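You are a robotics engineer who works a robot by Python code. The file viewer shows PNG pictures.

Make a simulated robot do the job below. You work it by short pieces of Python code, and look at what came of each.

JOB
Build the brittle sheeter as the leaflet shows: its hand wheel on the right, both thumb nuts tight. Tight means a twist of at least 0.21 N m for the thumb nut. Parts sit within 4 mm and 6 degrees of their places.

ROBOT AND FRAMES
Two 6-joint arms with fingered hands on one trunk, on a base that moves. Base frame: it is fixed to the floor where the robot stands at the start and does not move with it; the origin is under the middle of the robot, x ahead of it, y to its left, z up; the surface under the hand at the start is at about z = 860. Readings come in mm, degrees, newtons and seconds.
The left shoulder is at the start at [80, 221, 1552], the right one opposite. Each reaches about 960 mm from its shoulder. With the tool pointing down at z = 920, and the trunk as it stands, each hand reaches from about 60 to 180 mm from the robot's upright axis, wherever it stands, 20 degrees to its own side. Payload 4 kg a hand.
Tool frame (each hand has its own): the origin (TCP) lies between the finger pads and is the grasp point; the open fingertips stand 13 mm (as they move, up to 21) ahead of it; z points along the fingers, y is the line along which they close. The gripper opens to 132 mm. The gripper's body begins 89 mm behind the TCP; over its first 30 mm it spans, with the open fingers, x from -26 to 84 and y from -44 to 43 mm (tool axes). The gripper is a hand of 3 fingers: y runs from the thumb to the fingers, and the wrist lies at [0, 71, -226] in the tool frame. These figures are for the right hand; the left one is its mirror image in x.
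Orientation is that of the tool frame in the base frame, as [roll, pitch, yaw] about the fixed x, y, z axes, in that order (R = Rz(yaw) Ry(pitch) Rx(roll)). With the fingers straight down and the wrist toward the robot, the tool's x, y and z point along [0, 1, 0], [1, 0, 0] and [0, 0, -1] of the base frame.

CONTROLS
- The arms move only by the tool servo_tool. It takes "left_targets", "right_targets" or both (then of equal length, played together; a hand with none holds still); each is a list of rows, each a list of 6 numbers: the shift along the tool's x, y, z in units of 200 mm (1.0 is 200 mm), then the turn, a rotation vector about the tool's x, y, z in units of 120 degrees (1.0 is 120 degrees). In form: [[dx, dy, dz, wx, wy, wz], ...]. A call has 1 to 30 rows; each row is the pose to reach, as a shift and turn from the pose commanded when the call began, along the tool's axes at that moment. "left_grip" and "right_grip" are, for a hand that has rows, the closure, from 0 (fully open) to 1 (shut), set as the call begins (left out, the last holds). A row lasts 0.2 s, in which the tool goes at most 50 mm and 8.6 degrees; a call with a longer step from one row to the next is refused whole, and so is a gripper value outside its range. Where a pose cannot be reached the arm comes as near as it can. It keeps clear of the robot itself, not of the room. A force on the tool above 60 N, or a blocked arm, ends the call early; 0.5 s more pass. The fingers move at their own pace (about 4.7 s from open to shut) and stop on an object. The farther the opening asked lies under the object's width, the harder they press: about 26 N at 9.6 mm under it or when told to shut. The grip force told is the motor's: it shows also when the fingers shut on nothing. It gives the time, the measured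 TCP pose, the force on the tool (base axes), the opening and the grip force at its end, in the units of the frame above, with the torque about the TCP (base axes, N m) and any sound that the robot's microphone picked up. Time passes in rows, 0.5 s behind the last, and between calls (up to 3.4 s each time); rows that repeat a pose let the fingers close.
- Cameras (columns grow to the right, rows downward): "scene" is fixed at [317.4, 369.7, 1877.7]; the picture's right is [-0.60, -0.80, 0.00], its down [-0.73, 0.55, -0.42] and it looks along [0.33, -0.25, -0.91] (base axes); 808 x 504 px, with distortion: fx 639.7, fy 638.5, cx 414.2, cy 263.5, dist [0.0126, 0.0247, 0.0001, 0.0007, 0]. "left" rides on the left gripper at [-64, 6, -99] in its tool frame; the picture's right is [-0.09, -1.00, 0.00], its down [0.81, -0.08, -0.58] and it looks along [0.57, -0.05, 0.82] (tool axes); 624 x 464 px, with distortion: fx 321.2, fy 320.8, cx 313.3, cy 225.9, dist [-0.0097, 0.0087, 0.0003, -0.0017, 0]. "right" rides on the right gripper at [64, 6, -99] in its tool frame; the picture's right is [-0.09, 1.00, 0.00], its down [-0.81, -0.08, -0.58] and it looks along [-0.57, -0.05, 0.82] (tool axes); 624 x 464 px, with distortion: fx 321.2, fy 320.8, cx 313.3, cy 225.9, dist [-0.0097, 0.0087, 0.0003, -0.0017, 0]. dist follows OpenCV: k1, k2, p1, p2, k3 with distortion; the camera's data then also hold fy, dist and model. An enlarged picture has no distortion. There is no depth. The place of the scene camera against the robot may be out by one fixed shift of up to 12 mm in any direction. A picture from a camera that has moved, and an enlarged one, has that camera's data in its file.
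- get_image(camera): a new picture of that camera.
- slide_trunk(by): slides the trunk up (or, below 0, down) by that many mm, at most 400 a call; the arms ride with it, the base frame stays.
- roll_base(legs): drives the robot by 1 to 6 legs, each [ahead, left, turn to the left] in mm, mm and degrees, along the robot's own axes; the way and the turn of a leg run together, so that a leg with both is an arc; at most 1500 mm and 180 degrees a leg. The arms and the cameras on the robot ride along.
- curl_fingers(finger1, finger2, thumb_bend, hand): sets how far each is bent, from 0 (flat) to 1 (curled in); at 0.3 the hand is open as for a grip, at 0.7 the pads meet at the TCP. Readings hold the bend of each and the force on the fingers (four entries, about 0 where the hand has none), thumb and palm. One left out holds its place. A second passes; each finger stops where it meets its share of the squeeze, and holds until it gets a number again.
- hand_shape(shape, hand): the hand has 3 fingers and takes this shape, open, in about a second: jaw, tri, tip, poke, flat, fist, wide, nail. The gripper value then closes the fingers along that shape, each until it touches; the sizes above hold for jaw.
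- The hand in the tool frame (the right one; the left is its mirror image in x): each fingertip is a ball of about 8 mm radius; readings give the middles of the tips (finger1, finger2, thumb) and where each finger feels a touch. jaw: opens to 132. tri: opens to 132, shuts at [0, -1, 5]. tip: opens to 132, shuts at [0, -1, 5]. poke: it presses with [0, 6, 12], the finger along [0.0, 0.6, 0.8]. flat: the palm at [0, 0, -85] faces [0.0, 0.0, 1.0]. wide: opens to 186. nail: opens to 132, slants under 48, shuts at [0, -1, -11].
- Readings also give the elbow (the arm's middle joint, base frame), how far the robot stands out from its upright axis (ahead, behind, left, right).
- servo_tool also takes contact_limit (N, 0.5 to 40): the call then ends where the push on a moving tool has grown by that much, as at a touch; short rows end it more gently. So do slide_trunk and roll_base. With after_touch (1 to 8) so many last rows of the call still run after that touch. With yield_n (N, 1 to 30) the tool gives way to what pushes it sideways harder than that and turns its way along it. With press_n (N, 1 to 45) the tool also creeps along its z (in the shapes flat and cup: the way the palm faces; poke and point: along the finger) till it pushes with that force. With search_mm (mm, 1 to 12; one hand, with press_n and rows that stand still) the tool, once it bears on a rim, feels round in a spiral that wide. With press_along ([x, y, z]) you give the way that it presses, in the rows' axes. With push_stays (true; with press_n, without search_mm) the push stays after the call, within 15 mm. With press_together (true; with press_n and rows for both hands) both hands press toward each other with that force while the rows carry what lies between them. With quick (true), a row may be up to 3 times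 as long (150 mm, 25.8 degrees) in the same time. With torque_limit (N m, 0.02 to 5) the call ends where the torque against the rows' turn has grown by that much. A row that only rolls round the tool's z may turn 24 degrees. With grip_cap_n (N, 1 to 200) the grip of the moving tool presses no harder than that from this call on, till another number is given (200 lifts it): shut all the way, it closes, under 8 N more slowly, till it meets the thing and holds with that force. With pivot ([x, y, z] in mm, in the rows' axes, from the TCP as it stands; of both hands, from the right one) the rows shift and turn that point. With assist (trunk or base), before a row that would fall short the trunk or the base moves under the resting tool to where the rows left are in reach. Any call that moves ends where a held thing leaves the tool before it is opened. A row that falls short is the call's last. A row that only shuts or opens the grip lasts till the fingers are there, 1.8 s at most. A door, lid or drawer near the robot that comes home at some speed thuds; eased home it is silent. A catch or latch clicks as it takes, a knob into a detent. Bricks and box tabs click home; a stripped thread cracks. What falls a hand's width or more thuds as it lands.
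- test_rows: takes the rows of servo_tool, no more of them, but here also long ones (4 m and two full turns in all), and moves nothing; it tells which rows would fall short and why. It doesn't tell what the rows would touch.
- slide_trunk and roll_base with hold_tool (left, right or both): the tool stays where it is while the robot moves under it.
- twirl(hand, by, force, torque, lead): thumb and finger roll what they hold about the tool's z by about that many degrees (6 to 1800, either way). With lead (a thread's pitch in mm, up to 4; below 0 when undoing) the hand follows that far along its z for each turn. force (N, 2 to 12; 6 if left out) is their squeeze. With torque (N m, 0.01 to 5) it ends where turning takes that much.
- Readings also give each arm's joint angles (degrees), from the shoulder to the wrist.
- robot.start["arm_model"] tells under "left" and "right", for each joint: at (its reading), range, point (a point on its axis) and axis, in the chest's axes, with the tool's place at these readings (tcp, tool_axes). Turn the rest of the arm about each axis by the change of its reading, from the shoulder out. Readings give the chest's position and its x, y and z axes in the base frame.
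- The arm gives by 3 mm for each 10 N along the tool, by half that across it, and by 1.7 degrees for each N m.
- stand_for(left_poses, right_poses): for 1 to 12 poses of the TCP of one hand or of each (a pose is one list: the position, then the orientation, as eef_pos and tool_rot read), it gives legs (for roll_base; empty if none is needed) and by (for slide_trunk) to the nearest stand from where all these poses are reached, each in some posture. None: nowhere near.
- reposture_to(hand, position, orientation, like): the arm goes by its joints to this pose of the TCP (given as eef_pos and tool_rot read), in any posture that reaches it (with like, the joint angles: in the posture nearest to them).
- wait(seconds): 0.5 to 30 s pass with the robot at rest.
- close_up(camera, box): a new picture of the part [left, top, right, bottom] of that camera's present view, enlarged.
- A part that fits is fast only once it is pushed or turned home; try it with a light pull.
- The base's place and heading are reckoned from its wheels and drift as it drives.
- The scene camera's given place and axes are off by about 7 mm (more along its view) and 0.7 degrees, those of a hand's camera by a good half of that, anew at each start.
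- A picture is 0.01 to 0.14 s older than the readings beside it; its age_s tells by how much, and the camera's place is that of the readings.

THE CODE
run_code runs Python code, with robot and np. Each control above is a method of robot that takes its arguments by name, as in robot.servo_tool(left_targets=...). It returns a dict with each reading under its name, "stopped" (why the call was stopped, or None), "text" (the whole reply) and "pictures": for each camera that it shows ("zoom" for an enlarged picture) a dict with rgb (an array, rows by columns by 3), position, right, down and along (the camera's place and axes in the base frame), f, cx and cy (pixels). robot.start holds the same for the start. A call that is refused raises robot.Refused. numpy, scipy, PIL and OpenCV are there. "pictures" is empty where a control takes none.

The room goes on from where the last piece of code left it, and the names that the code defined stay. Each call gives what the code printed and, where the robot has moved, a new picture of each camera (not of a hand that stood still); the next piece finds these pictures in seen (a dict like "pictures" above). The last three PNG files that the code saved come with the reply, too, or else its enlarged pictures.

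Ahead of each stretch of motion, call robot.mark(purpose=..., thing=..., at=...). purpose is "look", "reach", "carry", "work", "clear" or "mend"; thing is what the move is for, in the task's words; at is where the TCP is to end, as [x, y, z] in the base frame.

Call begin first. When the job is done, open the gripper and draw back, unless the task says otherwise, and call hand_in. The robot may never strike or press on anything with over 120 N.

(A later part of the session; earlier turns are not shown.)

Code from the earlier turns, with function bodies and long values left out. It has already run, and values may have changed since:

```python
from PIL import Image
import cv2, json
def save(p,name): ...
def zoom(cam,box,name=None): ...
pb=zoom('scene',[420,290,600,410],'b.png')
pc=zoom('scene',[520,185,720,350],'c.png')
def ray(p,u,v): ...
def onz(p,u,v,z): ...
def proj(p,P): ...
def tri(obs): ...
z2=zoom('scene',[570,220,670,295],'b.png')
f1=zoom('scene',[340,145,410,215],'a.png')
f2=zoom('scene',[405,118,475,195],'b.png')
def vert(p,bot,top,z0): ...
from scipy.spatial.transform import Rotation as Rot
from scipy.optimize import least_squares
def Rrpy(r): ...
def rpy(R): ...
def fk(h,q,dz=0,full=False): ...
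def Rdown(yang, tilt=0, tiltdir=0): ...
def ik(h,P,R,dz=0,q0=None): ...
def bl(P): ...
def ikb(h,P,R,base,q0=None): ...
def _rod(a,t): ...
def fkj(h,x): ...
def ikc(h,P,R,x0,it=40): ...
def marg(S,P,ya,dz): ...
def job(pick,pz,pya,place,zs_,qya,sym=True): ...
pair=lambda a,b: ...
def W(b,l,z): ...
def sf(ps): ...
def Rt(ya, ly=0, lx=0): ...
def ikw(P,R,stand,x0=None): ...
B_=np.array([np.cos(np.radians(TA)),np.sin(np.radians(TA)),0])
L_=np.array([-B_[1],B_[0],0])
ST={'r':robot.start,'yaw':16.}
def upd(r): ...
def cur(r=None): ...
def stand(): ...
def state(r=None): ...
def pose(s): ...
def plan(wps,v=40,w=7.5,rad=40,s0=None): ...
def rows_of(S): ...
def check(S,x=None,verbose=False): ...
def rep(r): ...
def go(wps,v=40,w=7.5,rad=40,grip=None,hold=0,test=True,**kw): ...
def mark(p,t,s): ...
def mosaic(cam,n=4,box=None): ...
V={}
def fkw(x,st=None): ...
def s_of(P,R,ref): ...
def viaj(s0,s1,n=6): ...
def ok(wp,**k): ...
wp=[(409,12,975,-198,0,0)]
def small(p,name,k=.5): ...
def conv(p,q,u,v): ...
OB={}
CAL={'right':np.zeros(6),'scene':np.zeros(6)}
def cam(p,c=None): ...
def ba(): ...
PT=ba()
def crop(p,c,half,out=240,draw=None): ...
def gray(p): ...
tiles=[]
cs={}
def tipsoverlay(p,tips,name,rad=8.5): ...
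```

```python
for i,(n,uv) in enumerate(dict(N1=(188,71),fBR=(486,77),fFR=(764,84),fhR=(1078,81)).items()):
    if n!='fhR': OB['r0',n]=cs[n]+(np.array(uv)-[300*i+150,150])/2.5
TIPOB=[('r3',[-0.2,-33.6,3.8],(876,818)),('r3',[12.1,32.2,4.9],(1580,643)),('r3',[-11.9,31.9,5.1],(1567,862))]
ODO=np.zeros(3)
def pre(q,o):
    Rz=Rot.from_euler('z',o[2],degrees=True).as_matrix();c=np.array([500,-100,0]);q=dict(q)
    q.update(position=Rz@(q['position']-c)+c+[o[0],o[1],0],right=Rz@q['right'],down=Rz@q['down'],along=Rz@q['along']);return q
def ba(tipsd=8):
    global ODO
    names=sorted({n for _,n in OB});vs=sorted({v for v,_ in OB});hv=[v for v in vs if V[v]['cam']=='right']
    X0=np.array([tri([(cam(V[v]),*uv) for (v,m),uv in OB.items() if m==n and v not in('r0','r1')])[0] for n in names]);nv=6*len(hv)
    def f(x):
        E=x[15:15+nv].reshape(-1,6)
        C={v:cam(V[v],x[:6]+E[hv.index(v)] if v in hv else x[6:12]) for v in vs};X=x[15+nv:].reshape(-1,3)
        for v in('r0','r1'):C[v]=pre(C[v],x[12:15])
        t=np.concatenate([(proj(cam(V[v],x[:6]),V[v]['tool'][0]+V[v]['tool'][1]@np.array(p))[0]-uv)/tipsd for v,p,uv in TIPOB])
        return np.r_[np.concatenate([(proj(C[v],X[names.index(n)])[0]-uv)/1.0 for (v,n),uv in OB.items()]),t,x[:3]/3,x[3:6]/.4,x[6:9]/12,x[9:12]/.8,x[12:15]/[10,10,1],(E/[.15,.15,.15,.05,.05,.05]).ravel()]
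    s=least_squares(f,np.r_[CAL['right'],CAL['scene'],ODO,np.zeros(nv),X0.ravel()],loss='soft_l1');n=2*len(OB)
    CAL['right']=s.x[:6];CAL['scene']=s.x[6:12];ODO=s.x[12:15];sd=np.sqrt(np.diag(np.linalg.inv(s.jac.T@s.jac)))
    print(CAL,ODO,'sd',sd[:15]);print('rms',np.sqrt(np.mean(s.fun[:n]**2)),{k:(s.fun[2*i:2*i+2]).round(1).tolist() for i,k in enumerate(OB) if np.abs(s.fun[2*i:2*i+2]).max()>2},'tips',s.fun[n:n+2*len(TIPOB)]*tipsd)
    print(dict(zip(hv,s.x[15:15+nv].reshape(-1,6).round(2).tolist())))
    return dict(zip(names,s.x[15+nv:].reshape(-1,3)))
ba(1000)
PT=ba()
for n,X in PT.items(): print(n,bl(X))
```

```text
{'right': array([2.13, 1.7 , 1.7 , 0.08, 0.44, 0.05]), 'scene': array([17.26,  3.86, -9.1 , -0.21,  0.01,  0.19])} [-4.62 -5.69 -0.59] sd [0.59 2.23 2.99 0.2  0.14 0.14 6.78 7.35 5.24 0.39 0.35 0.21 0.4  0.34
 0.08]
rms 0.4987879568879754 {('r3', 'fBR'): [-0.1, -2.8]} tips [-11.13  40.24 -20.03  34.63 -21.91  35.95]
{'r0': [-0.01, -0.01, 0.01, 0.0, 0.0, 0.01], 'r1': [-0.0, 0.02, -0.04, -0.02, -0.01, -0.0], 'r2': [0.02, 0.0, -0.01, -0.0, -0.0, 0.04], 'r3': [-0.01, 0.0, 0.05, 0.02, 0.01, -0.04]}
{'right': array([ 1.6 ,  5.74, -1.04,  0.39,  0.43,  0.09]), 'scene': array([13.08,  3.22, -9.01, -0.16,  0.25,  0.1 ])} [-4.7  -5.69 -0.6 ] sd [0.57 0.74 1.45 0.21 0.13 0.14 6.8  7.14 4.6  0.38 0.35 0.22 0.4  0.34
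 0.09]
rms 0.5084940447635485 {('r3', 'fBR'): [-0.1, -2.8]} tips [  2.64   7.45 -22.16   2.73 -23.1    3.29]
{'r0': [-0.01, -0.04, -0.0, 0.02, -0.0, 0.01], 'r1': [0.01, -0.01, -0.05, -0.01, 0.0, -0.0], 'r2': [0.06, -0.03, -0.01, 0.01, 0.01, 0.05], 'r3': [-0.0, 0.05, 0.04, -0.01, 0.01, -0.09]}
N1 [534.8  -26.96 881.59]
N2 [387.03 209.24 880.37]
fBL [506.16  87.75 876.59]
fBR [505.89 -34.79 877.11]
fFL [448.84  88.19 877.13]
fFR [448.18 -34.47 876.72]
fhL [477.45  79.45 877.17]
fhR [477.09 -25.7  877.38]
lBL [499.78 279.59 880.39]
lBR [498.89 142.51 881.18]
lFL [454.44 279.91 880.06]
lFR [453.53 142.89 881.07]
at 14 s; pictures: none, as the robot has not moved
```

```python
from scipy.ndimage import map_coordinates,gaussian_filter1d
SG=np.array([[i,j,k] for i in(0,1) for j in(0,1) for k in(0,1)]);EG=[(a,b) for a in range(8) for b in range(a+1,8) if np.abs(SG[a]-SG[b]).sum()==1]
def box(x0,x1,y0,y1,z0,z1): return np.array([x0,y0,z0])+SG*np.array([x1-x0,y1-y0,z1-z0])
RT=np.stack([B_,L_,[0,0,1]],1)
def place(bx,d):
    R=RT@Rot.from_euler('ZYX',[d['yaw'],d.get('ry',0),d.get('rx',0)],degrees=True).as_matrix()
    return np.array(bx,float)@R.T+W(d['b'],d['l'],d['z'])
def m_block(d):  # local x: long axis, origin at bottom centre
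    L,w,H,t=d['L']/2,d['w']/2,d['H'],d.get('t',2.5);Lb=d.get('Lb',31)/2
    return place([box(-L,L,w-t,w,0,H),box(-L,L,-w,-w+t,0,H),box(-Lb,Lb,-w+t,w-t,1.5,H-1.5)],d)
def objn(p,kind):
    k='o_'+kind
    if k not in p:
        I=p['rgb'].astype(np.float32);R,G_,B=I[...,0],I[...,1],I[...,2]
        p[k]={'amber':lambda:(R-B)/(R+B+20),'green':lambda:2*(G_-R)/(R+G_+20),'red':lambda:1.3*(R-G_)/(R+G_+20),'dark':lambda:1-(R+G_+B)/500,'steel':lambda:3*(B-R)/(R+B+20)}[kind]()
    return p[k]
def fit(mf,d,free,views,kind,srch=(30,15,8,5),use=None,minstep=.15,prior=None,verbose=True):
    d=dict(d);cams=[cam(p) for p in views]
    for sr in srch:
        bx=mf(d);data=[]
        for p,q in zip(views,cams):
            O=objn(p,kind);H,Wd=O.shape;mask=np.zeros((H,Wd),np.uint8);uv=proj(q,bx.reshape(-1,3)).reshape(-1,8,2)
            for u in uv: cv2.fillConvexPoly(mask,cv2.convexHull(np.clip(u*16,-1e6,1e6).round().astype(np.int32)),1,shift=4)
            I=[];N=[];Pp=[]
            for i,u in enumerate(uv):
                if use is not None and i not in use: continue
                for a,b in EG:
                    e=u[b]-u[a];Ln=np.linalg.norm(e)
                    if Ln<6: continue
                    n=np.array([e[1],-e[0]])/Ln;m=int(min(40,max(1,Ln//7)))
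                    for t in (np.arange(m)+1)/(m+1): I.append((i,a,b,t));N.append(n)
            I=np.array(I);N=np.array(N);ii,aa,bb=I[:,:3].T.astype(int);tt=I[:,3:]
            U=proj(q,bx[ii,aa]*(1-tt)+bx[ii,bb]*tt)
            sm=lambda A,X:map_coordinates(A,[X[...,1],X[...,0]],order=1 if A.dtype!=np.uint8 else 0,mode='nearest')
            a1=sm(mask,U+2.5*N).astype(int);a0=sm(mask,U-2.5*N).astype(int);N=N*np.where(a1<a0,1,-1)[:,None]
            k=(a1!=a0)&(U[:,0]>sr)&(U[:,1]>sr)&(U[:,0]<Wd-sr)&(U[:,1]<H-sr)
            s=np.arange(-sr-3,sr+3.01,.5);pr=sm(O,U[:,None]+s[None,:,None]*N[:,None]);g=-gaussian_filter1d(pr,2,axis=1,order=1)
            j=g[:,6:-6].argmax(1)+6;ar=np.arange(len(j));k&=(pr[ar,j-6]-pr[ar,j+6]>minstep)&(j>6)&(j<len(s)-7)
            data.append((q,ii[k],aa[k],bb[k],tt[k],N[k],(U+s[j][:,None]*N)[k]))
        def f(x):
            dd={**d,**dict(zip(free,x))};b_=mf(dd)
            return np.concatenate([((proj(q,b_[i,a]*(1-t)+b_[i,b]*t)-F)*N).sum(1) if len(i) else [] for q,i,a,b,t,N,F in data]+[[(dd[k]-v[0])/v[1] for k,v in (prior or {}).items()],(x-x00)*.02])
        x00=np.array([d[k] for k in free],float);s_=least_squares(f,x00,loss='cauchy',f_scale=max(1,sr/5));d.update(zip(free,s_.x))
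    if verbose: print({k:round(float(d[k]),2) for k in free},'n',[len(x[1]) for x in data],'med px',np.median(np.abs(s_.fun)).round(2))
    fit.data=data
    return d
def overlay(items,views,name,out=420,pad=25,dots=None):
    tiles=[]
    for vi,p in enumerate(views):
        q=cam(p);uvs=[proj(q,bx.reshape(-1,3)) for bx in items];u=uvs[0];c=(u.min(0)+u.max(0))/2;half=(u.max(0)-u.min(0)).max()/2+pad
        im,A=crop(p,c,half,out)
        for uv in uvs:
            for u in (uv@A[:,:2].T+A[:,2]).reshape(-1,8,2):
                for a,b in EG: cv2.line(im,tuple((u[a]*16).round().astype(int).tolist()),tuple((u[b]*16).round().astype(int).tolist()),(0,200,255),1,cv2.LINE_AA,4)
        tiles.append(im)
    im=np.hstack(tiles)
    if name: Image.fromarray(im).save(name)
    return im
OBJ={}
vs=[V['s0'],V['r3']]
OBJ['A1']=fit(m_block,dict(b=399,l=-6,z=872,yaw=72,L=41,w=22,H=27,t=2.5,Lb=31),['b','l','z','yaw'],vs,'amber',srch=(60,40,20))
OBJ['A1']=fit(m_block,OBJ['A1'],['b','l','z','yaw','L','w','H','t','Lb'],vs,'amber',srch=(15,8,5));i1=overlay([m_block(OBJ['A1'])],vs+[V['r2']],None)
vs=[V['s0'],V['r2'],V['r3']]
OBJ['A2']=fit(m_block,{**OBJ['A1'],'b':462,'l':-82,'yaw':81},['b','l','yaw'],vs,'amber',srch=(60,40,20))
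OBJ['A2']=fit(m_block,OBJ['A2'],['b','l','z','yaw','L','w','H','t','Lb'],vs,'amber',srch=(15,8,5));i2=overlay([m_block(OBJ['A2'])],vs,None)
OBJ['G1']=fit(m_block,{**OBJ['A1'],'b':408,'l':104,'yaw':73,'H':52},['b','l','yaw'],vs,'green',srch=(60,40,20))
OBJ['G1']=fit(m_block,OBJ['G1'],['b','l','z','yaw','L','w','H','t','Lb'],vs,'green',srch=(15,8,5));i3=overlay([m_block(OBJ['G1'])],vs,None)
Image.fromarray(np.vstack([i1,i2,i3])).save('a.png')
```

```text
{'b': 393.21, 'l': -2.63, 'z': 866.05, 'yaw': 72.04} n [78, 146] med px 2.35
{'b': 393.23, 'l': -2.83, 'z': 865.48, 'yaw': 72.36, 'L': 41.61, 'w': 23.21, 'H': 26.74, 't': 2.67, 'Lb': 31.73} n [73, 120] med px 0.26
{'b': 456.92, 'l': -77.42, 'yaw': 82.13} n [79, 134, 87] med px 0.62
{'b': 456.91, 'l': -77.39, 'z': 864.95, 'yaw': 82.03, 'L': 41.6, 'w': 23.21, 'H': 27.07, 't': 2.85, 'Lb': 31.81} n [71, 121, 82] med px 0.39
{'b': 405.16, 'l': 107.92, 'yaw': 73.44} n [89, 108, 151] med px 1.64
{'b': 405.15, 'l': 108.2, 'z': 864.32, 'yaw': 72.95, 'L': 41.15, 'w': 22.57, 'H': 52.85, 't': 2.2, 'Lb': 32.26} n [75, 95, 109] med px 0.68
at 14 s; pictures: a.png
```

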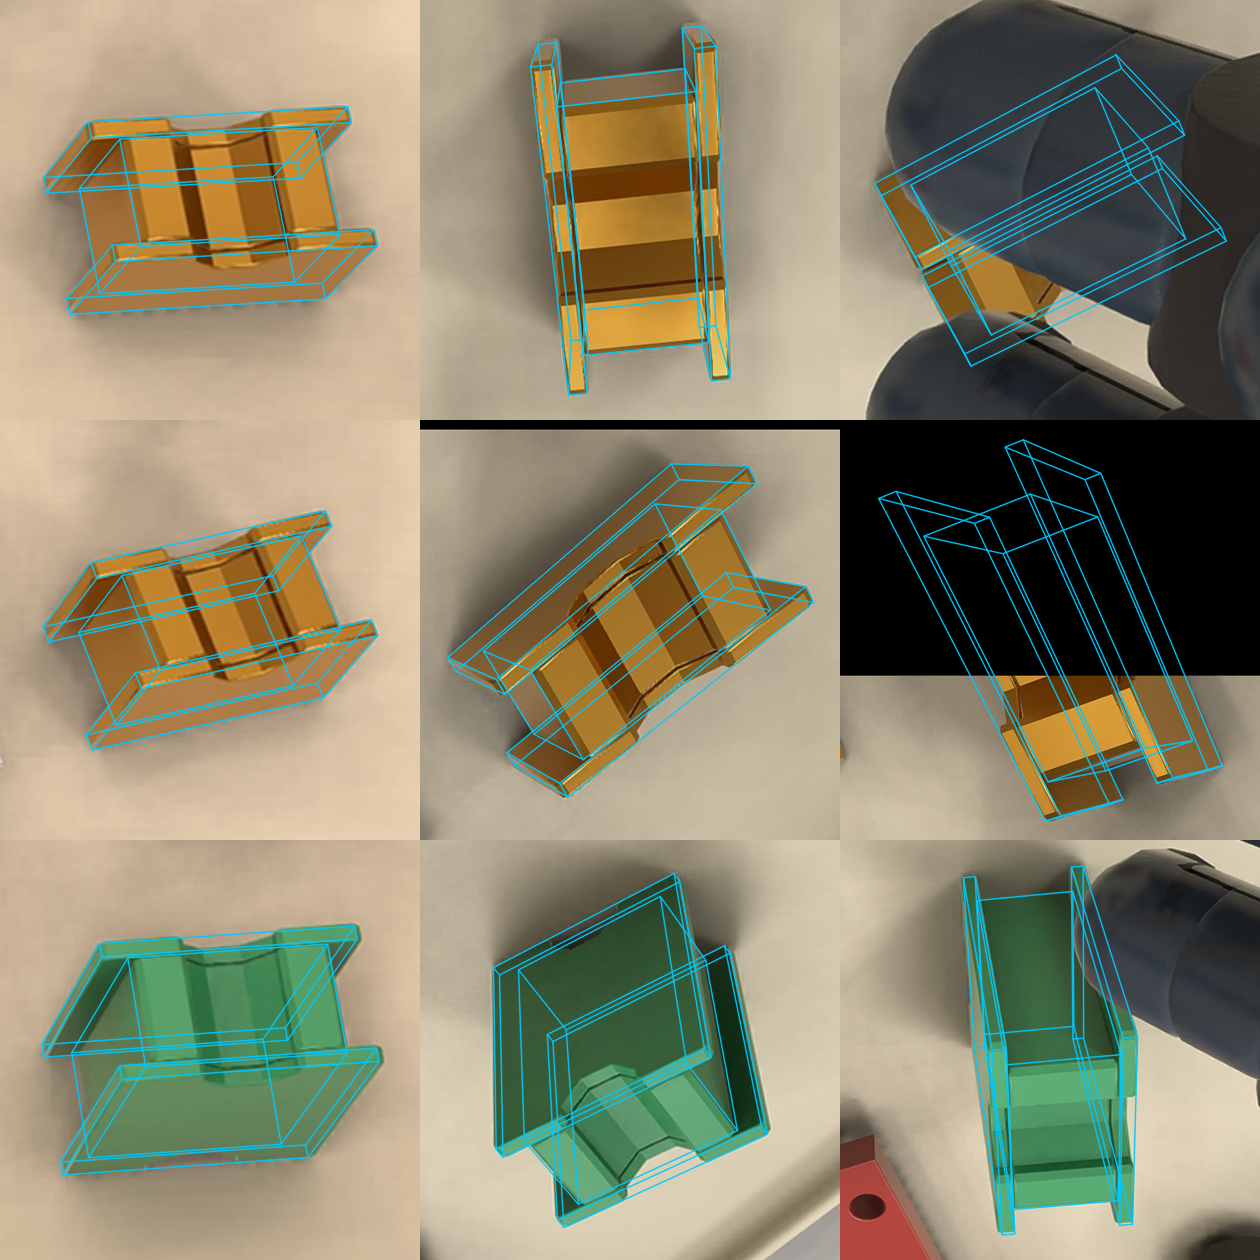

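```python
def ontool(p,u,v,ax,val):
    o,d=ray(cam(p),u,v);P,R=p['tool'];o=R.T@(o-P);d=R.T@d;return o+d*(val-o[ax])/d[ax]
print('f1 joints',ontool(V['r3'],1824,610,0,22),ontool(V['r3'],2206,840,0,24),'f2',ontool(V['r3'],1780,876,0,-2),'thumb',ontool(V['r3'],260,1156,0,13))
vs=[V['s0'],V['r2']]
OBJ['A3']=fit(m_block,{**OBJ['A1'],'b':355,'l':-74,'yaw':75,'z':865},['b','l','yaw'],vs,'amber',srch=(60,40,20,8,5));i1=overlay([m_block(OBJ['A3'])],vs,None,300)
vs=[V['s0'],V['r3']]
OBJ['A4']=fit(m_block,{**OBJ['A1'],'b':523,'l':-104,'yaw':-17,'z':865},['b','l','yaw'],vs,'amber',srch=(60,40,20,8,5));i2=overlay([m_block(OBJ['A4'])],vs,None,300)
vs=[V['s0'],V['r2']]
OBJ['G2']=fit(m_block,{**OBJ['G1'],'b':388,'l':257,'yaw':101,'z':864.5},['b','l','yaw'],vs,'green',srch=(60,40,20,8,5));i3=overlay([m_block(OBJ['G2'])],vs,None,300)
Image.fromarray(np.vstack([i1,i2,i3])).save('a.png')
def m_frame(d): # origin: middle of the four posts at plate top; x back, y left
    X,Y,pw,pd,H=d['X'],d['Y'],d['pw']/2,d['pd']/2,d['H'];o=[box(sx*X-pd,sx*X+pd,sy*Y-pw,sy*Y+pw,0,H) for sy in(1,-1) for sx in(1,-1)]
    o+=[box(-d['x0'],d['x1'],-d['y1'],d['y1'],-d['T'],0)]+[box(-d['fx']-d['fd']/2,-d['fx']+d['fd']/2,sy*d['fy']-d['fw']/2,sy*d['fy']+d['fw']/2,0,d['fH']) for sy in(1,-1)]
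    return place(o,d)
s0=cam(V['s0']);FP={}
for n,(p,u,v) in dict(BL=(f1,273,77),FL=(f1,338,235),BR=(f2,360,86),FR=(f2,425,225)).items(): FP[n]=bl(onz(s0,*conv(p,s0,u,v),982));print(n,FP[n])
c=np.mean(list(FP.values()),0)
FR=dict(b=c[0],l=c[1],z=872,yaw=0,X=22.7,Y=68.5,pw=16,pd=12,H=110,x0=87,x1=52,y1=87,T=12,fx=60,fd=36,fy=52.5,fw=16,fH=50)
FR=fit(m_frame,FR,['b','l','yaw','x0','x1','y1','H','pw','pd','T'],[V['s0']],'red',srch=(30,15,8,5))
FR2=fit(m_frame,FR,['b','l','z','yaw','x0','x1','y1','H','pw','pd','T','X','Y'],[V['s0'],V['r2'],V['r3']],'red',srch=(20,15,8,5))
overlay([m_frame(FR2)],[V['s0']],'b.png',900);
```

```text
f1 joints [ 22.    47.28 -14.71] [ 24.    52.33 -50.72] f2 [ -2.    47.69 -14.06] thumb [ 13.   -53.24 -51.51]
{'b': 353.85, 'l': -73.24, 'yaw': 75.38} n [80, 51] med px 0.4
{'b': 522.6, 'l': -103.65, 'yaw': -31.11} n [72, 54] med px 0.46
{'b': 385.18, 'l': 261.62, 'yaw': 99.8} n [74, 88] med px 0.39
BL [794.6  298.84 982.  ]
FL [748.69 299.06 982.  ]
BR [794.81 160.6  982.  ]
FR [748.77 161.2  982.  ]
{'b': 770.83, 'l': 230.16, 'yaw': -0.09, 'x0': 89.02, 'x1': 54.85, 'y1': 88.35, 'H': 112.2, 'pw': 15.46, 'pd': 13.08, 'T': 5.02} n [225] med px 0.09
{'b': 771.33, 'l': 230.22, 'z': 871.74, 'yaw': -0.06, 'x0': 89.44, 'x1': 54.52, 'y1': 88.52, 'H': 111.84, 'pw': 15.68, 'pd': 12.72, 'T': 4.54, 'X': 22.71, 'Y': 68.8} n [275, 17, 60] med px 0.29
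at 14 s; pictures: a.png, b.png
```

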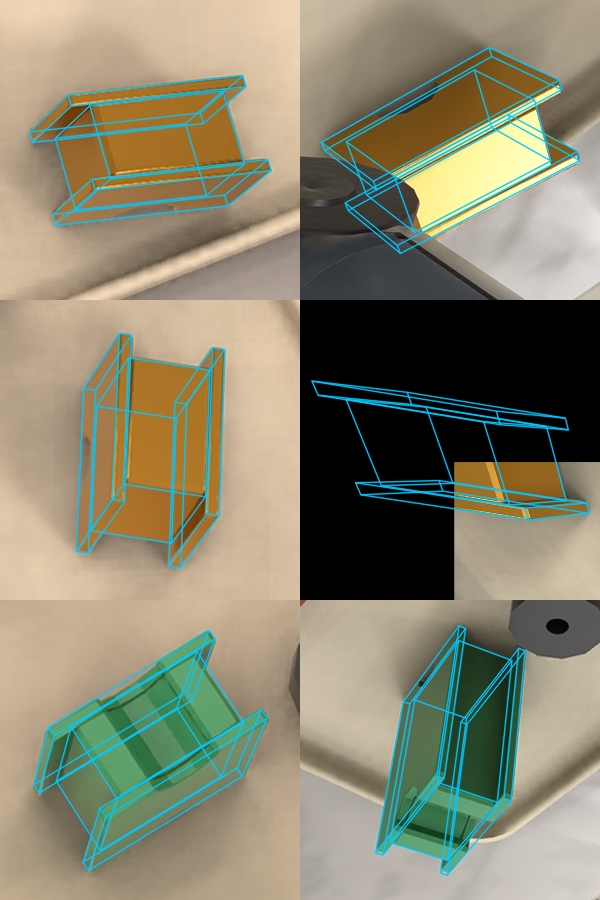

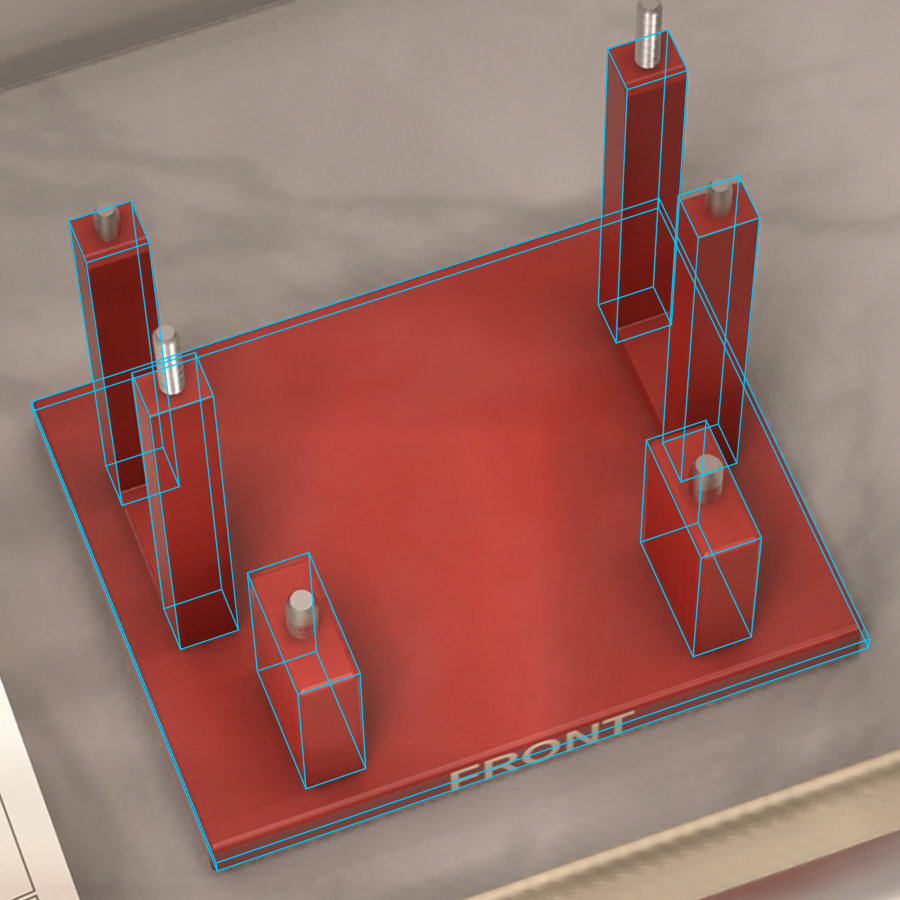

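```python
FR=FR2;FR['T']=10;FR['x0']=87
o=OBJ['A1'];ya=o['yaw']+90-360
wp=[(o['b'],o['l'],925,ya),(o['b'],o['l'],886,ya)]
mark('reach','amber bearing block',wp[-1]);r=go(wp,v=25,grip=0.70,rad=25)
V['r4']=mosaic('right');small(V['r4'],'a.png')
d=fit(m_block,o,['b','l','z','yaw'],[V['r4']],'amber');overlay([m_block(d)],[V['r4']],'b.png',600);print(r['right_fingertips'])
```

```text
t 15.9 stop: None | s [ 394.75   -3.83  887.5  -197.65    0.2     0.  ] F [ 0.  -0.1  0.3] M [-0.02, 0.0, 0.0] open 39.8 grip 0.1 ff [0.0, 0.0, 0.0, 0.0, 0.1, 0.0] q [84.1, -36.4, 0.0, 113.2, 26.9, -43.9, 136.5] chest 1552.5
    {"right joints allow a turn about the tool's z of": [10.0, -110.0]}
{'b': 394.84, 'l': -0.58, 'z': 864.64, 'yaw': 72.35} n [193] med px 1.08
[[12.1, 28.3, 5.7], [-12.7, 28.0, 4.8], [0.3, -29.0, 4.0]]
at 16 s; pictures: scene, right, a.png, b.png
```

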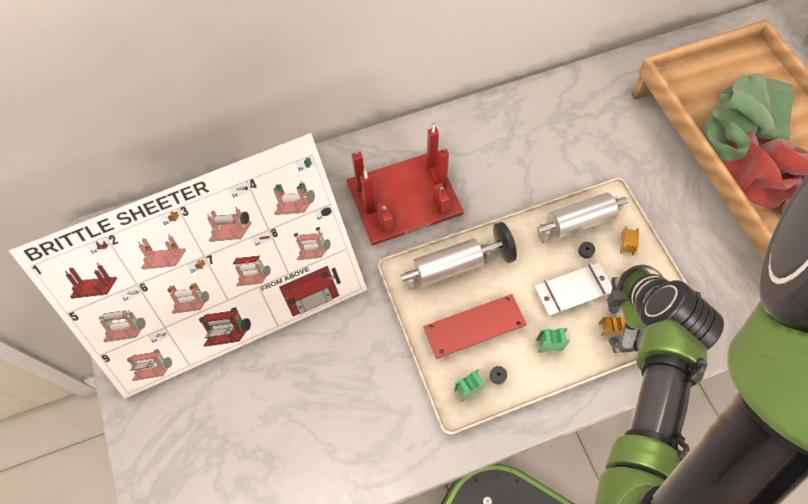

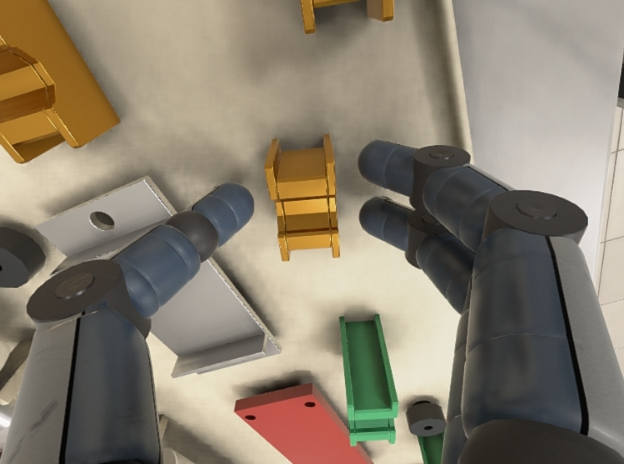

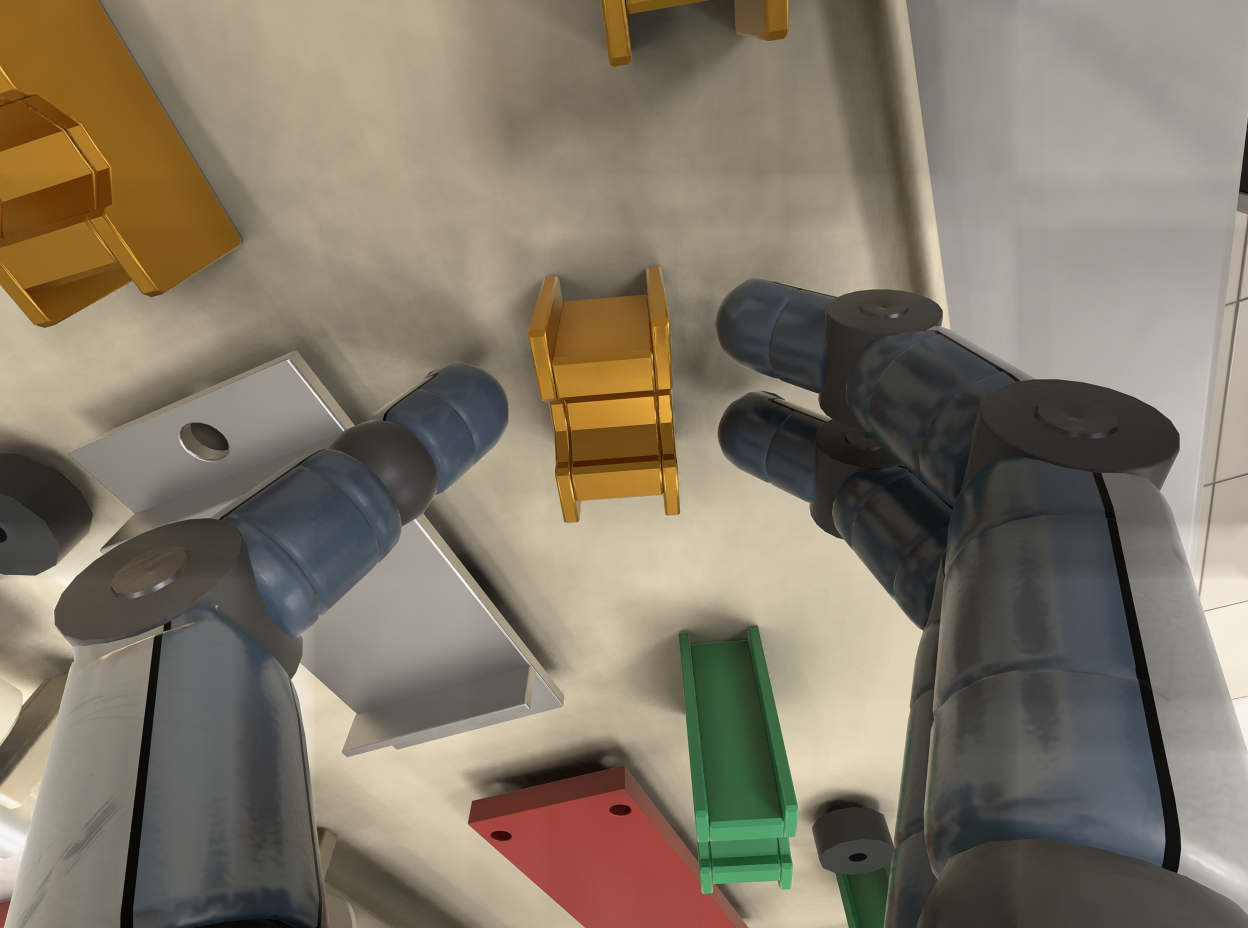

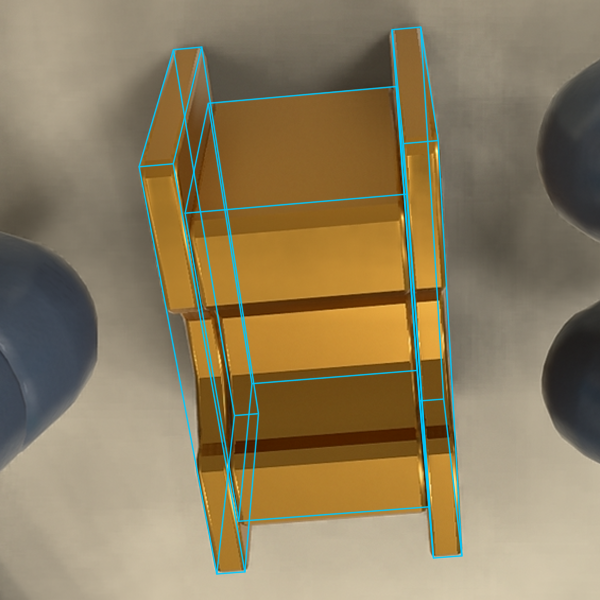

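```python
for n,uv in dict(fhR=(204.5,441.5),fBR=(68,454),fFR=(290,359),fFL=(563,705),lBR=(501,835.5),lFR=(620,810),N2=(858,857)).items(): OB['r4',n]=np.array(uv)*2+.5
PT=ba()
for n,X in PT.items(): print(n,bl(X))
for v in (['r3'],['r4'],['r3','r4'],['s0','r3','r4']): d=fit(m_block,o,['b','l','z','yaw'],[V[k] for k in v],'amber')
d=fit(m_block,d,['b','l','z','yaw','L','w','H','t','Lb'],[V[k] for k in v],'amber')
```

```text
{'right': array([ 1.95,  4.43, -2.85, -0.19,  0.3 ,  0.13]), 'scene': array([19.51,  2.  , -9.43, -0.09, -0.06,  0.42])} [-4.58 -5.61 -0.65] sd [0.56 0.8  1.49 0.19 0.14 0.14 6.52 6.93 4.29 0.37 0.34 0.2  0.42 0.35
 0.1 ]
rms 0.6173186193116894 {('r3', 'fFR'): [-0.3, 2.7]} tips [  7.42   9.08 -26.97   7.08 -27.22   3.37]
{'r0': [-0.01, -0.04, -0.0, 0.02, -0.0, 0.02], 'r1': [0.01, -0.03, -0.02, 0.01, 0.0, -0.01], 'r2': [0.02, -0.04, -0.0, 0.02, -0.02, 0.07], 'r3': [-0.05, 0.84, 0.36, -0.03, -0.0, -0.07], 'r4': [0.07, -0.13, -1.55, -0.01, 0.04, -0.01]}
N1 [534.76 -26.56 883.93]
N2 [387.95 209.45 884.42]
fBL [506.52  87.85 879.76]
fBR [505.97 -34.14 879.69]
fFL [449.3   88.56 879.83]
fFR [448.33 -33.62 879.12]
fhL [477.85  79.71 880.16]
fhR [477.24 -25.14 879.57]
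lBL [500.61 279.18 885.03]
lBR [499.43 142.49 884.61]
lFL [455.38 279.7  884.74]
lFR [454.21 143.01 884.47]
{'b': 393.07, 'l': -3.22, 'z': 867.33, 'yaw': 72.16} n [118] med px 0.42
{'b': 394.36, 'l': -1.48, 'z': 866.27, 'yaw': 72.23} n [190] med px 0.96
{'b': 394.25, 'l': -1.59, 'z': 866.76, 'yaw': 72.27} n [64, 181] med px 1.2
{'b': 394.04, 'l': -1.82, 'z': 867.19, 'yaw': 72.26} n [74, 74, 172] med px 1.18
{'b': 393.56, 'l': -2.76, 'z': 866.07, 'yaw': 72.19, 'L': 38.55, 'w': 22.25, 'H': 30.96, 't': 2.74, 'Lb': 28.79} n [58, 110, 175] med px 0.47
at 16 s; pictures: none, as the robot has not moved
```

```python
r=robot.get_image(camera='right');print(r.keys(),r['text']);p=r['pictures']['right'];print(bl(p['position']),bl(V['r4']['position']),bl(ST['r']['pictures']['right']['position']),bl(seen['right']['position']),p['age_s'])
V['r4b']=mosaic('right');print(bl(V['r4b']['position']),V['r4b']['along']*1000,V['r4']['along']*1000)
d=fit(m_block,o,['b','l','z','yaw'],[V['r4b']],'amber')
for k in ['r0','r1','r2','r3','r4']:
    P,R=V[k]['tool'];print(k,R.T@(V[k]['position']-P),(R.T@V[k]['along'])*1000,(R.T@V[k]['right'])*1000)
print(cv2.phaseCorrelate(gray(V['r4'])[500:1100,1000:1400].astype(np.float32),gray(V['r4b'])[500:1100,1000:1400].astype(np.float32)))
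```

```text
dict_keys(['stopped', 'text', 'taken', 'pictures']) taken
Traceback (most recent call last):
  File "code31", line 2, in <module>
    r=robot.get_image(camera='right');print(r.keys(),r['text']);p=r['pictures']['right'];print(bl(p['position']),bl(V['r4']['position']),bl(ST['r']['pictures']['right']['position']),bl(seen['right']['position']),p['age_s'])
                                                                                                                                            ~~~~~~~~~~~~~~~~~~~^^^^^^^^^
KeyError: 'right'
at 16 s; pictures: none, as the robot has not moved
```

```python
print(bl(p['position']),bl(V['r4']['position']),bl(seen['right']['position']),p['age_s'])
V['r4b']=mosaic('right');print(bl(V['r4b']['position']),V['r4b']['along']*1000,V['r4']['along']*1000)
d=fit(m_block,o,['b','l','z','yaw'],[V['r4b']],'amber')
for k in ['r0','r1','r2','r3','r4','r4b']:
    P,R=V[k]['tool'];print(k,R.T@(V[k]['position']-P),(R.T@V[k]['along'])*1000,(R.T@V[k]['right'])*1000)
print(cv2.phaseCorrelate(gray(V['r4'])[500:1100,1000:1400].astype(np.float32),gray(V['r4b'])[500:1100,1000:1400].astype(np.float32)))
Image.new('RGB',(8,8)).save('a.png')
```

```text
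[368.22 -62.3  985.8 ] [368.22 -62.3  985.8 ] [368.22 -62.3  985.8 ] 0.131
[368.22 -62.3  985.8 ] [ 358.1  443.9 -821.5] [ 358.1  443.9 -821.5]
{'b': 394.36, 'l': -1.48, 'z': 866.26, 'yaw': 72.23} n [187] med px 0.96
r0 [ 64.     5.63 -99.41] [-572.3   -53.67  818.29] [-93.6  995.6   -0.14]
r1 [ 62.2    7.72 -98.2 ] [-572.5   -49.47  818.4 ] [-88.68 995.99  -1.8 ]
r2 [  62.69    4.72 -100.3 ] [-572.25  -54.6   818.31] [-91.85 995.75   2.2 ]
r3 [  65.86    6.85 -100.25] [-571.74  -53.19  818.7 ] [-92.63 995.73   0.19]
r4 [ 64.11   7.56 -98.08] [-570.67  -53.61  819.51] [-93.33 995.72   0.07]
r4b [ 64.11   7.56 -98.08] [-570.67  -53.61  819.51] [-93.33 995.72   0.07]
((0.0050783654283463875, -0.003623989393872762), 0.9771017751057943)
at 16 s; pictures: a.png
```

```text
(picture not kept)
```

```python
MP=np.array([64,6,-99.]);_a=np.array([-572.0,-53.6,818.5]);_a/=np.linalg.norm(_a);_r=np.array([-6,64,0.]);_r/=np.linalg.norm(_r);MA=np.stack([_r,np.cross(_a,_r),_a],1)
def tool_of(p):
    R=Rot.from_matrix(np.stack([p['right'],p['down'],p['along']],1)@MA.T).as_matrix();return np.array(p['position'])-R@MP,R
def setpose(p,P,R):
    A=R@MA;p.update(position=P+R@MP,right=A[:,0],down=A[:,1],along=A[:,2],tool=(P.copy(),R.copy()))
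for k in['r0','r1']:
    (P1,R1),(P2,R2)=V[k]['tool'],tool_of(V[k]);setpose(V[k],(P1+P2)/2,Rot.from_matrix([R1,R2]).mean().as_matrix())
for k,s in dict(r2=(517.5,19.1,1032.2),r3=(409.7,14.1,975.4),r4=(392.9,-4.2,886.9)).items():
    setpose(V[k],W(*s),Rot.from_matrix([V[k]['tool'][1],tool_of(V[k])[1]]).mean().as_matrix())
del V['r4b']
ST.update(C=V['r4']['tool'],var=1/6,camused=True)
def meas(P,R):
    k=ST['var']/(ST['var']+1);P0,R0=ST['C'];ST['inn']=np.r_[bl(P-P0),np.degrees(Rot.from_matrix(R0.T@R).as_rotvec())]
    ST['C']=(P0+k*(P-P0),R0@Rot.from_rotvec(k*Rot.from_matrix(R0.T@R).as_rotvec()).as_matrix());ST['var']*=1-k
def upd(r,target=None,reset=False):
    ST['r']=r;P,R=np.array(r['right_eef_pos'],float),Rrpy(r['right_tool_rot']);ST['camused']=False
    if target is not None: ST['C']=target;ST['var']+=.06
    if reset or r['stopped'] or np.linalg.norm(P-ST['C'][0])>5: ST['var']=1e3
    meas(P,R);return r
def cur(r=None): return ST['C']
def rep(r):
    print('t',r['clock'],'stop:',r['stopped'],'| s',state().round(2),'inn',ST['inn'].round(1),'F',bl(np.array(r['right_ft_force'])).round(1),'M',r['right_moment'],'open',r['right_opening'],'grip',r['right_grip_force'],'ff',r['right_finger forces'],'q',r['right_joint angles'],'chest',r['chest position'][2])
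    ex={k:v for k,v in r.items() if k not in robot.start and 'allow a turn' not in k}
    if ex: print('   ',ex)
def play(S,grip=None,**kw):
    for ch in np.array_split(S,int(np.ceil(len(S)/30))):
        a=dict(kw)
        if grip is not None: a['right_grip']=float(grip)
        r=upd(robot.servo_tool(right_targets=rows_of(ch),**a),pose(ch[-1]),reset=('press_n' in kw or 'yield_n' in kw));rep(r)
        if r['stopped']: break
    return r
def go(wps,v=40,w=7.5,rad=40,grip=None,hold=0,**kw):
    S=plan(wps,v,w,rad);return play(np.r_[S,np.repeat(S[-1:],hold,0)],grip,**kw)
def look(name,n=4,box=None):
    p=mosaic('right',n,box)
    if not ST['camused']: meas(*tool_of(p));ST['camused']=True
    setpose(p,*ST['C']);V[name]=p;return p
import inspect
def ba(tipsd=8):
    global ODO
    names=sorted({n for _,n in OB});vs=sorted({v for v,_ in OB});hv=[v for v in vs if V[v]['cam']=='right']
    X0=np.array([tri([(cam(V[v]),*uv) for (v,m),uv in OB.items() if m==n and v not in('r0','r1')])[0] for n in names]);nv=6*len(hv)
    def f(x):
        E=x[15:15+nv].reshape(-1,6)
        C={v:cam(V[v],x[:6]+E[hv.index(v)] if v in hv else x[6:12]) for v in vs};X=x[15+nv:].reshape(-1,3)
        for v in('r0','r1'):C[v]=pre(C[v],x[12:15])
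        t=np.concatenate([(proj(cam(V[v],x[:6]),V[v]['tool'][0]+V[v]['tool'][1]@np.array(p))[0]-uv)/tipsd/[2,1] for v,p,uv in TIPOB])
        return np.r_[np.concatenate([(proj(C[v],X[names.index(n)])[0]-uv)/1.0 for (v,n),uv in OB.items()]),t,x[:3]/3,x[3:6]/.4,x[6:9]/12,x[9:12]/.8,x[12:15]/[10,10,1],(E/[.5,.5,.5,.12,.12,.12]).ravel()]
    s=least_squares(f,np.r_[CAL['right'],CAL['scene'],ODO,np.zeros(nv),X0.ravel()]);n=2*len(OB)
    CAL['right']=s.x[:6];CAL['scene']=s.x[6:12];ODO=s.x[12:15];sd=np.sqrt(np.diag(np.linalg.inv(s.jac.T@s.jac)))
    print(CAL,ODO,'sd',sd[:15]);print('rms',np.sqrt(np.mean(s.fun[:n]**2)),{k:(s.fun[2*i:2*i+2]).round(1).tolist() for i,k in enumerate(OB) if np.abs(s.fun[2*i:2*i+2]).max()>2},'tips',s.fun[n:n+2*len(TIPOB)]*tipsd)
    print(dict(zip(hv,s.x[15:15+nv].reshape(-1,6).round(2).tolist())))
    return dict(zip(names,s.x[15+nv:].reshape(-1,3)))
PT=ba()
for n,X in PT.items(): print(n,bl(X))
for v in (['r3'],['r4'],['s0','r3','r4']): d=fit(m_block,o,['b','l','z','yaw'],[V[k] for k in v],'amber')
d=fit(m_block,d,['b','l','z','yaw','L','w','H','t','Lb'],[V[k] for k in v],'amber');print(state())
```

```text
{'right': array([ 2.19,  3.83, -0.45, -0.05,  0.3 ,  0.13]), 'scene': array([16.07,  2.61, -7.99, -0.12,  0.06,  0.39])} [-5.06 -4.97 -0.6 ] sd [0.61 0.58 1.28 0.16 0.17 0.2  5.65 6.36 4.66 0.34 0.29 0.24 0.83 0.74
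 0.13]
rms 0.5306673312227124 {} tips [-0.62  6.74 -5.05 -3.16 -6.21  2.06]
{'r0': [0.09, -0.13, 0.08, 0.02, 0.04, 0.08], 'r1': [0.12, -0.32, 0.43, 0.04, 0.05, -0.02], 'r2': [-0.02, 0.05, -0.3, -0.04, -0.09, 0.06], 'r3': [0.22, 0.56, 0.31, 0.01, 0.08, -0.06], 'r4': [-0.1, -0.27, -0.58, -0.01, -0.01, -0.04]}
N1 [535.05 -26.1  880.95]
N2 [388.22 210.3  880.87]
fBL [506.87  88.48 876.34]
fBR [506.26 -33.7  876.74]
fFL [449.63  89.18 876.49]
fFR [448.63 -33.2  876.09]
fhL [478.2   80.27 876.92]
fhR [477.53 -24.7  876.59]
lBL [501.11 280.16 881.24]
lBR [499.83 143.17 881.21]
lFL [455.82 280.68 880.92]
lFR [454.58 143.7  881.08]
{'b': 394.16, 'l': -2.49, 'z': 864.52, 'yaw': 72.15} n [118] med px 0.37
{'b': 394.07, 'l': -1.41, 'z': 864.27, 'yaw': 72.23} n [187] med px 0.97
{'b': 394.04, 'l': -1.53, 'z': 864.62, 'yaw': 72.12} n [75, 83, 188] med px 1.01
{'b': 394.04, 'l': -1.51, 'z': 864.61, 'yaw': 72.24, 'L': 41.58, 'w': 23.08, 'H': 26.74, 't': 2.82, 'Lb': 31.96} n [72, 85, 193] med px 0.54
[ 392.9    -4.2   886.9  -197.65    0.25    0.  ]
at 16 s; pictures: none, as the robot has not moved
```

```python
OBJ['A1']=d;AMB={k:d[k] for k in['L','w','H','t','Lb']}
r=go([(394.0,-1.6,885.0,-197.8)],grip=1.0,hold=5,grip_cap_n=12);print(r['text'])
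look('g1',4,[180,90,440,300]);small(V['g1'],'a.png',1)
```

```text
t 17.4 stop: None | s [ 394.07   -1.44  884.85 -197.77    0.     -0.  ] inn [ 0.4  0.9 -0.8 -0.   0.  -0.2] F [ 0.8  0.4 -0.7] M [-0.03, 0.03, -0.02] open 21.4 grip 12.1 ff [5.5, 4.9, 0.0, 0.0, 10.0, 0.0] q [83.7, -36.4, 0.0, 112.8, 27.2, -43.6, 136.7] chest 1552.4
    {'left_mean force': [-0.15, 0.03, -0.08], 'right_mean force': [-0.2, -0.08, 0.02], 'right_touch': [[11.7, 10.6, 5.0], [-10.4, 11.5, 5.4], [-0.4, -11.1, 3.4]]}
clock: 17.4
left_eef_pos: [585.1, 884.0, 1021.1]
left_tool_rot: [152.9, -9.4, 113.4]
left_ft_force: [0.5, -0.4, 0.0]
left_mean force: [-0.15, 0.03, -0.08]
left_moment: [0.01, 0.0, 0.0]
left_opening: 131.9
left_grip_force: 0.1
left_shape: jaw
left_bend: [0.3, 0.3, 0.3]
left_finger forces: [0.1, 0.0, 0.1, 0.0, 0.0, 0.0]
left_fingertips: [[-11.7, 73.8, 5.2], [12.5, 73.6, 4.5], [0.3, -75.3, 4.2]]
left_joint angles: [17.8, 36.5, 0.0, 56.5, -12.6, -102.8, -16.2]
left_elbow: [294.4, 616.0, 1272.3]
right_eef_pos: [379.2, -108.4, 884.2]
right_tool_rot: [180.0, 0.0, -123.5]
right_ft_force: [0.9, 0.2, -0.7]
right_mean force: [-0.2, -0.08, 0.02]
right_moment: [-0.03, 0.03, -0.02]
right_opening: 21.4
right_grip_force: 12.1
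right_shape: jaw
right_bend: [0.65, 0.65, 0.63]
right_finger forces: [5.5, 4.9, 0.0, 0.0, 10.0, 0.0]
right_fingertips: [[11.8, 16.6, 5.1], [-12.3, 17.3, 4.7], [-0.1, -18.9, 2.3]]
right_touch: [[11.7, 10.6, 5.0], [-10.4, 11.5, 5.4], [-0.4, -11.1, 3.4]]
right_joint angles: [83.7, -36.4, 0.0, 112.8, 27.2, -43.6, 136.7]
right_elbow: [170.8, 217.8, 1226.4]
right joints allow a turn about the tool's z of: [10.0, -110.0]
trunk travel left (down, up): [-804.0, 36.0]
robot x, y, heading: [99.8, 219.0, 21.4]
stands out: [769.0, 290.0, 466.0, 466.0]
chest position: [104.9, 224.7, 1552.4]
chest axes: [[0.9325, 0.3611, -0.002], [-0.3611, 0.9325, -0.0006], [0.0017, 0.0013, 1.0]]
at 17 s; pictures: scene, right, a.png
```

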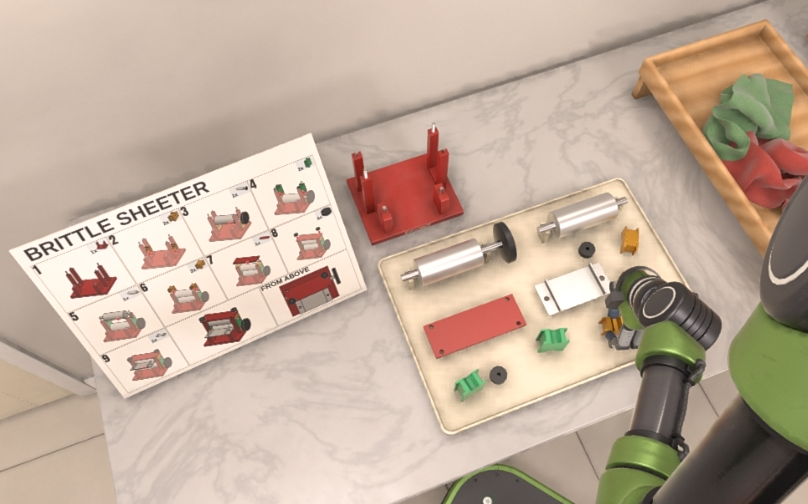

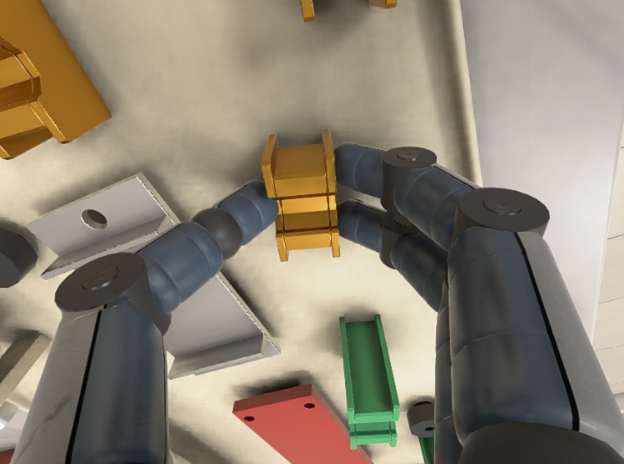

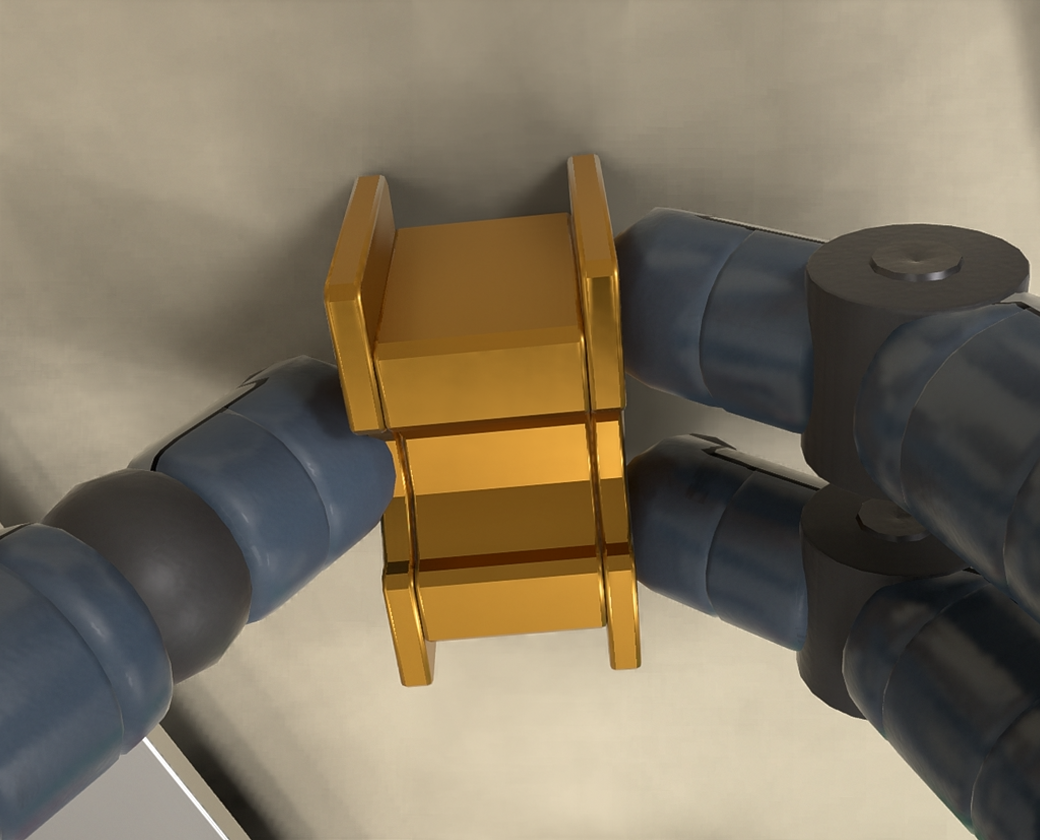

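```python
FR=fit(m_frame,FR,['b','l','yaw'],[V['s0']],'red',use=[0,1,2,3,4])
def slot(sg): return np.array([FR['b']-sg*FR['Y']*np.sin(np.radians(FR['yaw'])),FR['l']+sg*FR['Y']*np.cos(np.radians(FR['yaw']))])
s=state();wp=[(s[0],s[1],950,s[3]),(650,230,1040,-115),(*slot(1),1038,-90)]
if ok(wp):
    mark('carry','amber bearing block',wp[-1]);r=go(wp,hold=1);print(r['right_fingertips'])
    small(look('r5'),'a.png')
```

```text
{'b': 772.82, 'l': 229.37, 'yaw': -0.36} n [243] med px 0.35
rows 18 jmin [ 25. -39.  73.  18. -91. 106.] jmax [ 82.  28. 127.  39. -45. 151.] err 0.0
right hand would fall short: row 5, 6, 7, 8, 9, 10, 11, 12, 13, 14, 15, 16, 17, 18 (row 5: the arm would meet the robot's body; short by 25.0 mm and 6.0 degrees; another posture of the arm reaches the last pose; with assist the robot looks for a place from which the rows are in reach)
right fingertips at the last pose, as now bent (base frame): [[832.0, 57.0, 1034.0], [809.0, 63.0, 1034.0], [830.0, 94.0, 1036.0]]
at 17 s; pictures: scene
```

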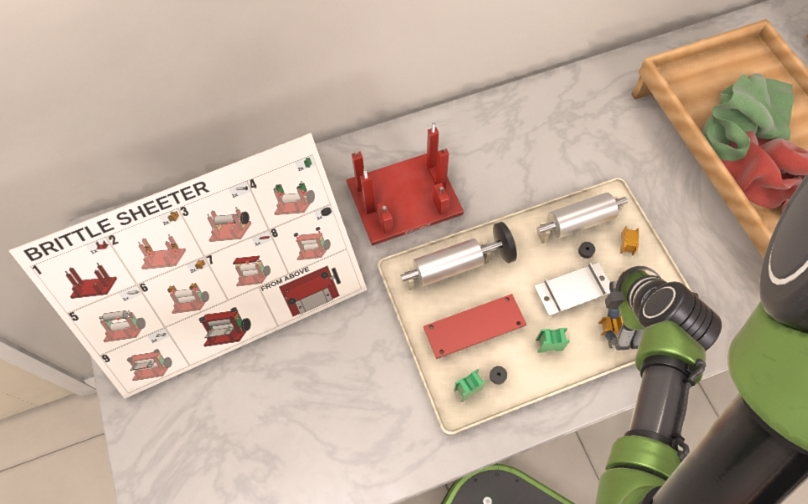

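```python
wp=[(s[0]+4,s[1],935,s[3]+3),(500,30,990,-160),(670,215,1040,-110),(*slot(1),1038,-90)]
if ok(wp):
    mark('carry','amber bearing block',wp[-1]);r=go(wp,hold=1);print(r['right_fingertips'])
    small(look('r5'),'a.png')
```

```text
rows 18 jmin [ 25. -38.  73.  24. -91. 106.] jmax [ 82.  28. 125.  39. -45. 140.] err 0.0
t 22.3 stop: None | s [ 773.36  298.19 1037.84  -89.97   -0.02    0.04] inn [ 0.6  0.1 -0.9 -0.2 -0.1 -0.2] F [ 0.6  0.4 -2.6] M [-0.03, -0.01, 0.0] open 21.4 grip 12.3 ff [5.3, 4.6, 0.1, 0.0, 10.0, 0.0] q [25.1, 27.0, 0.0, 74.4, 39.0, -91.1, 106.3] chest 1552.1
    {'right_touch': [[12.2, 12.0, 3.8], [-12.0, 10.4, 5.2], [0.8, -12.2, 3.0]]}
[[11.8, 16.6, 5.1], [-12.3, 17.3, 4.7], [-0.1, -18.9, 2.3]]
at 22 s; pictures: scene, right, a.png
```

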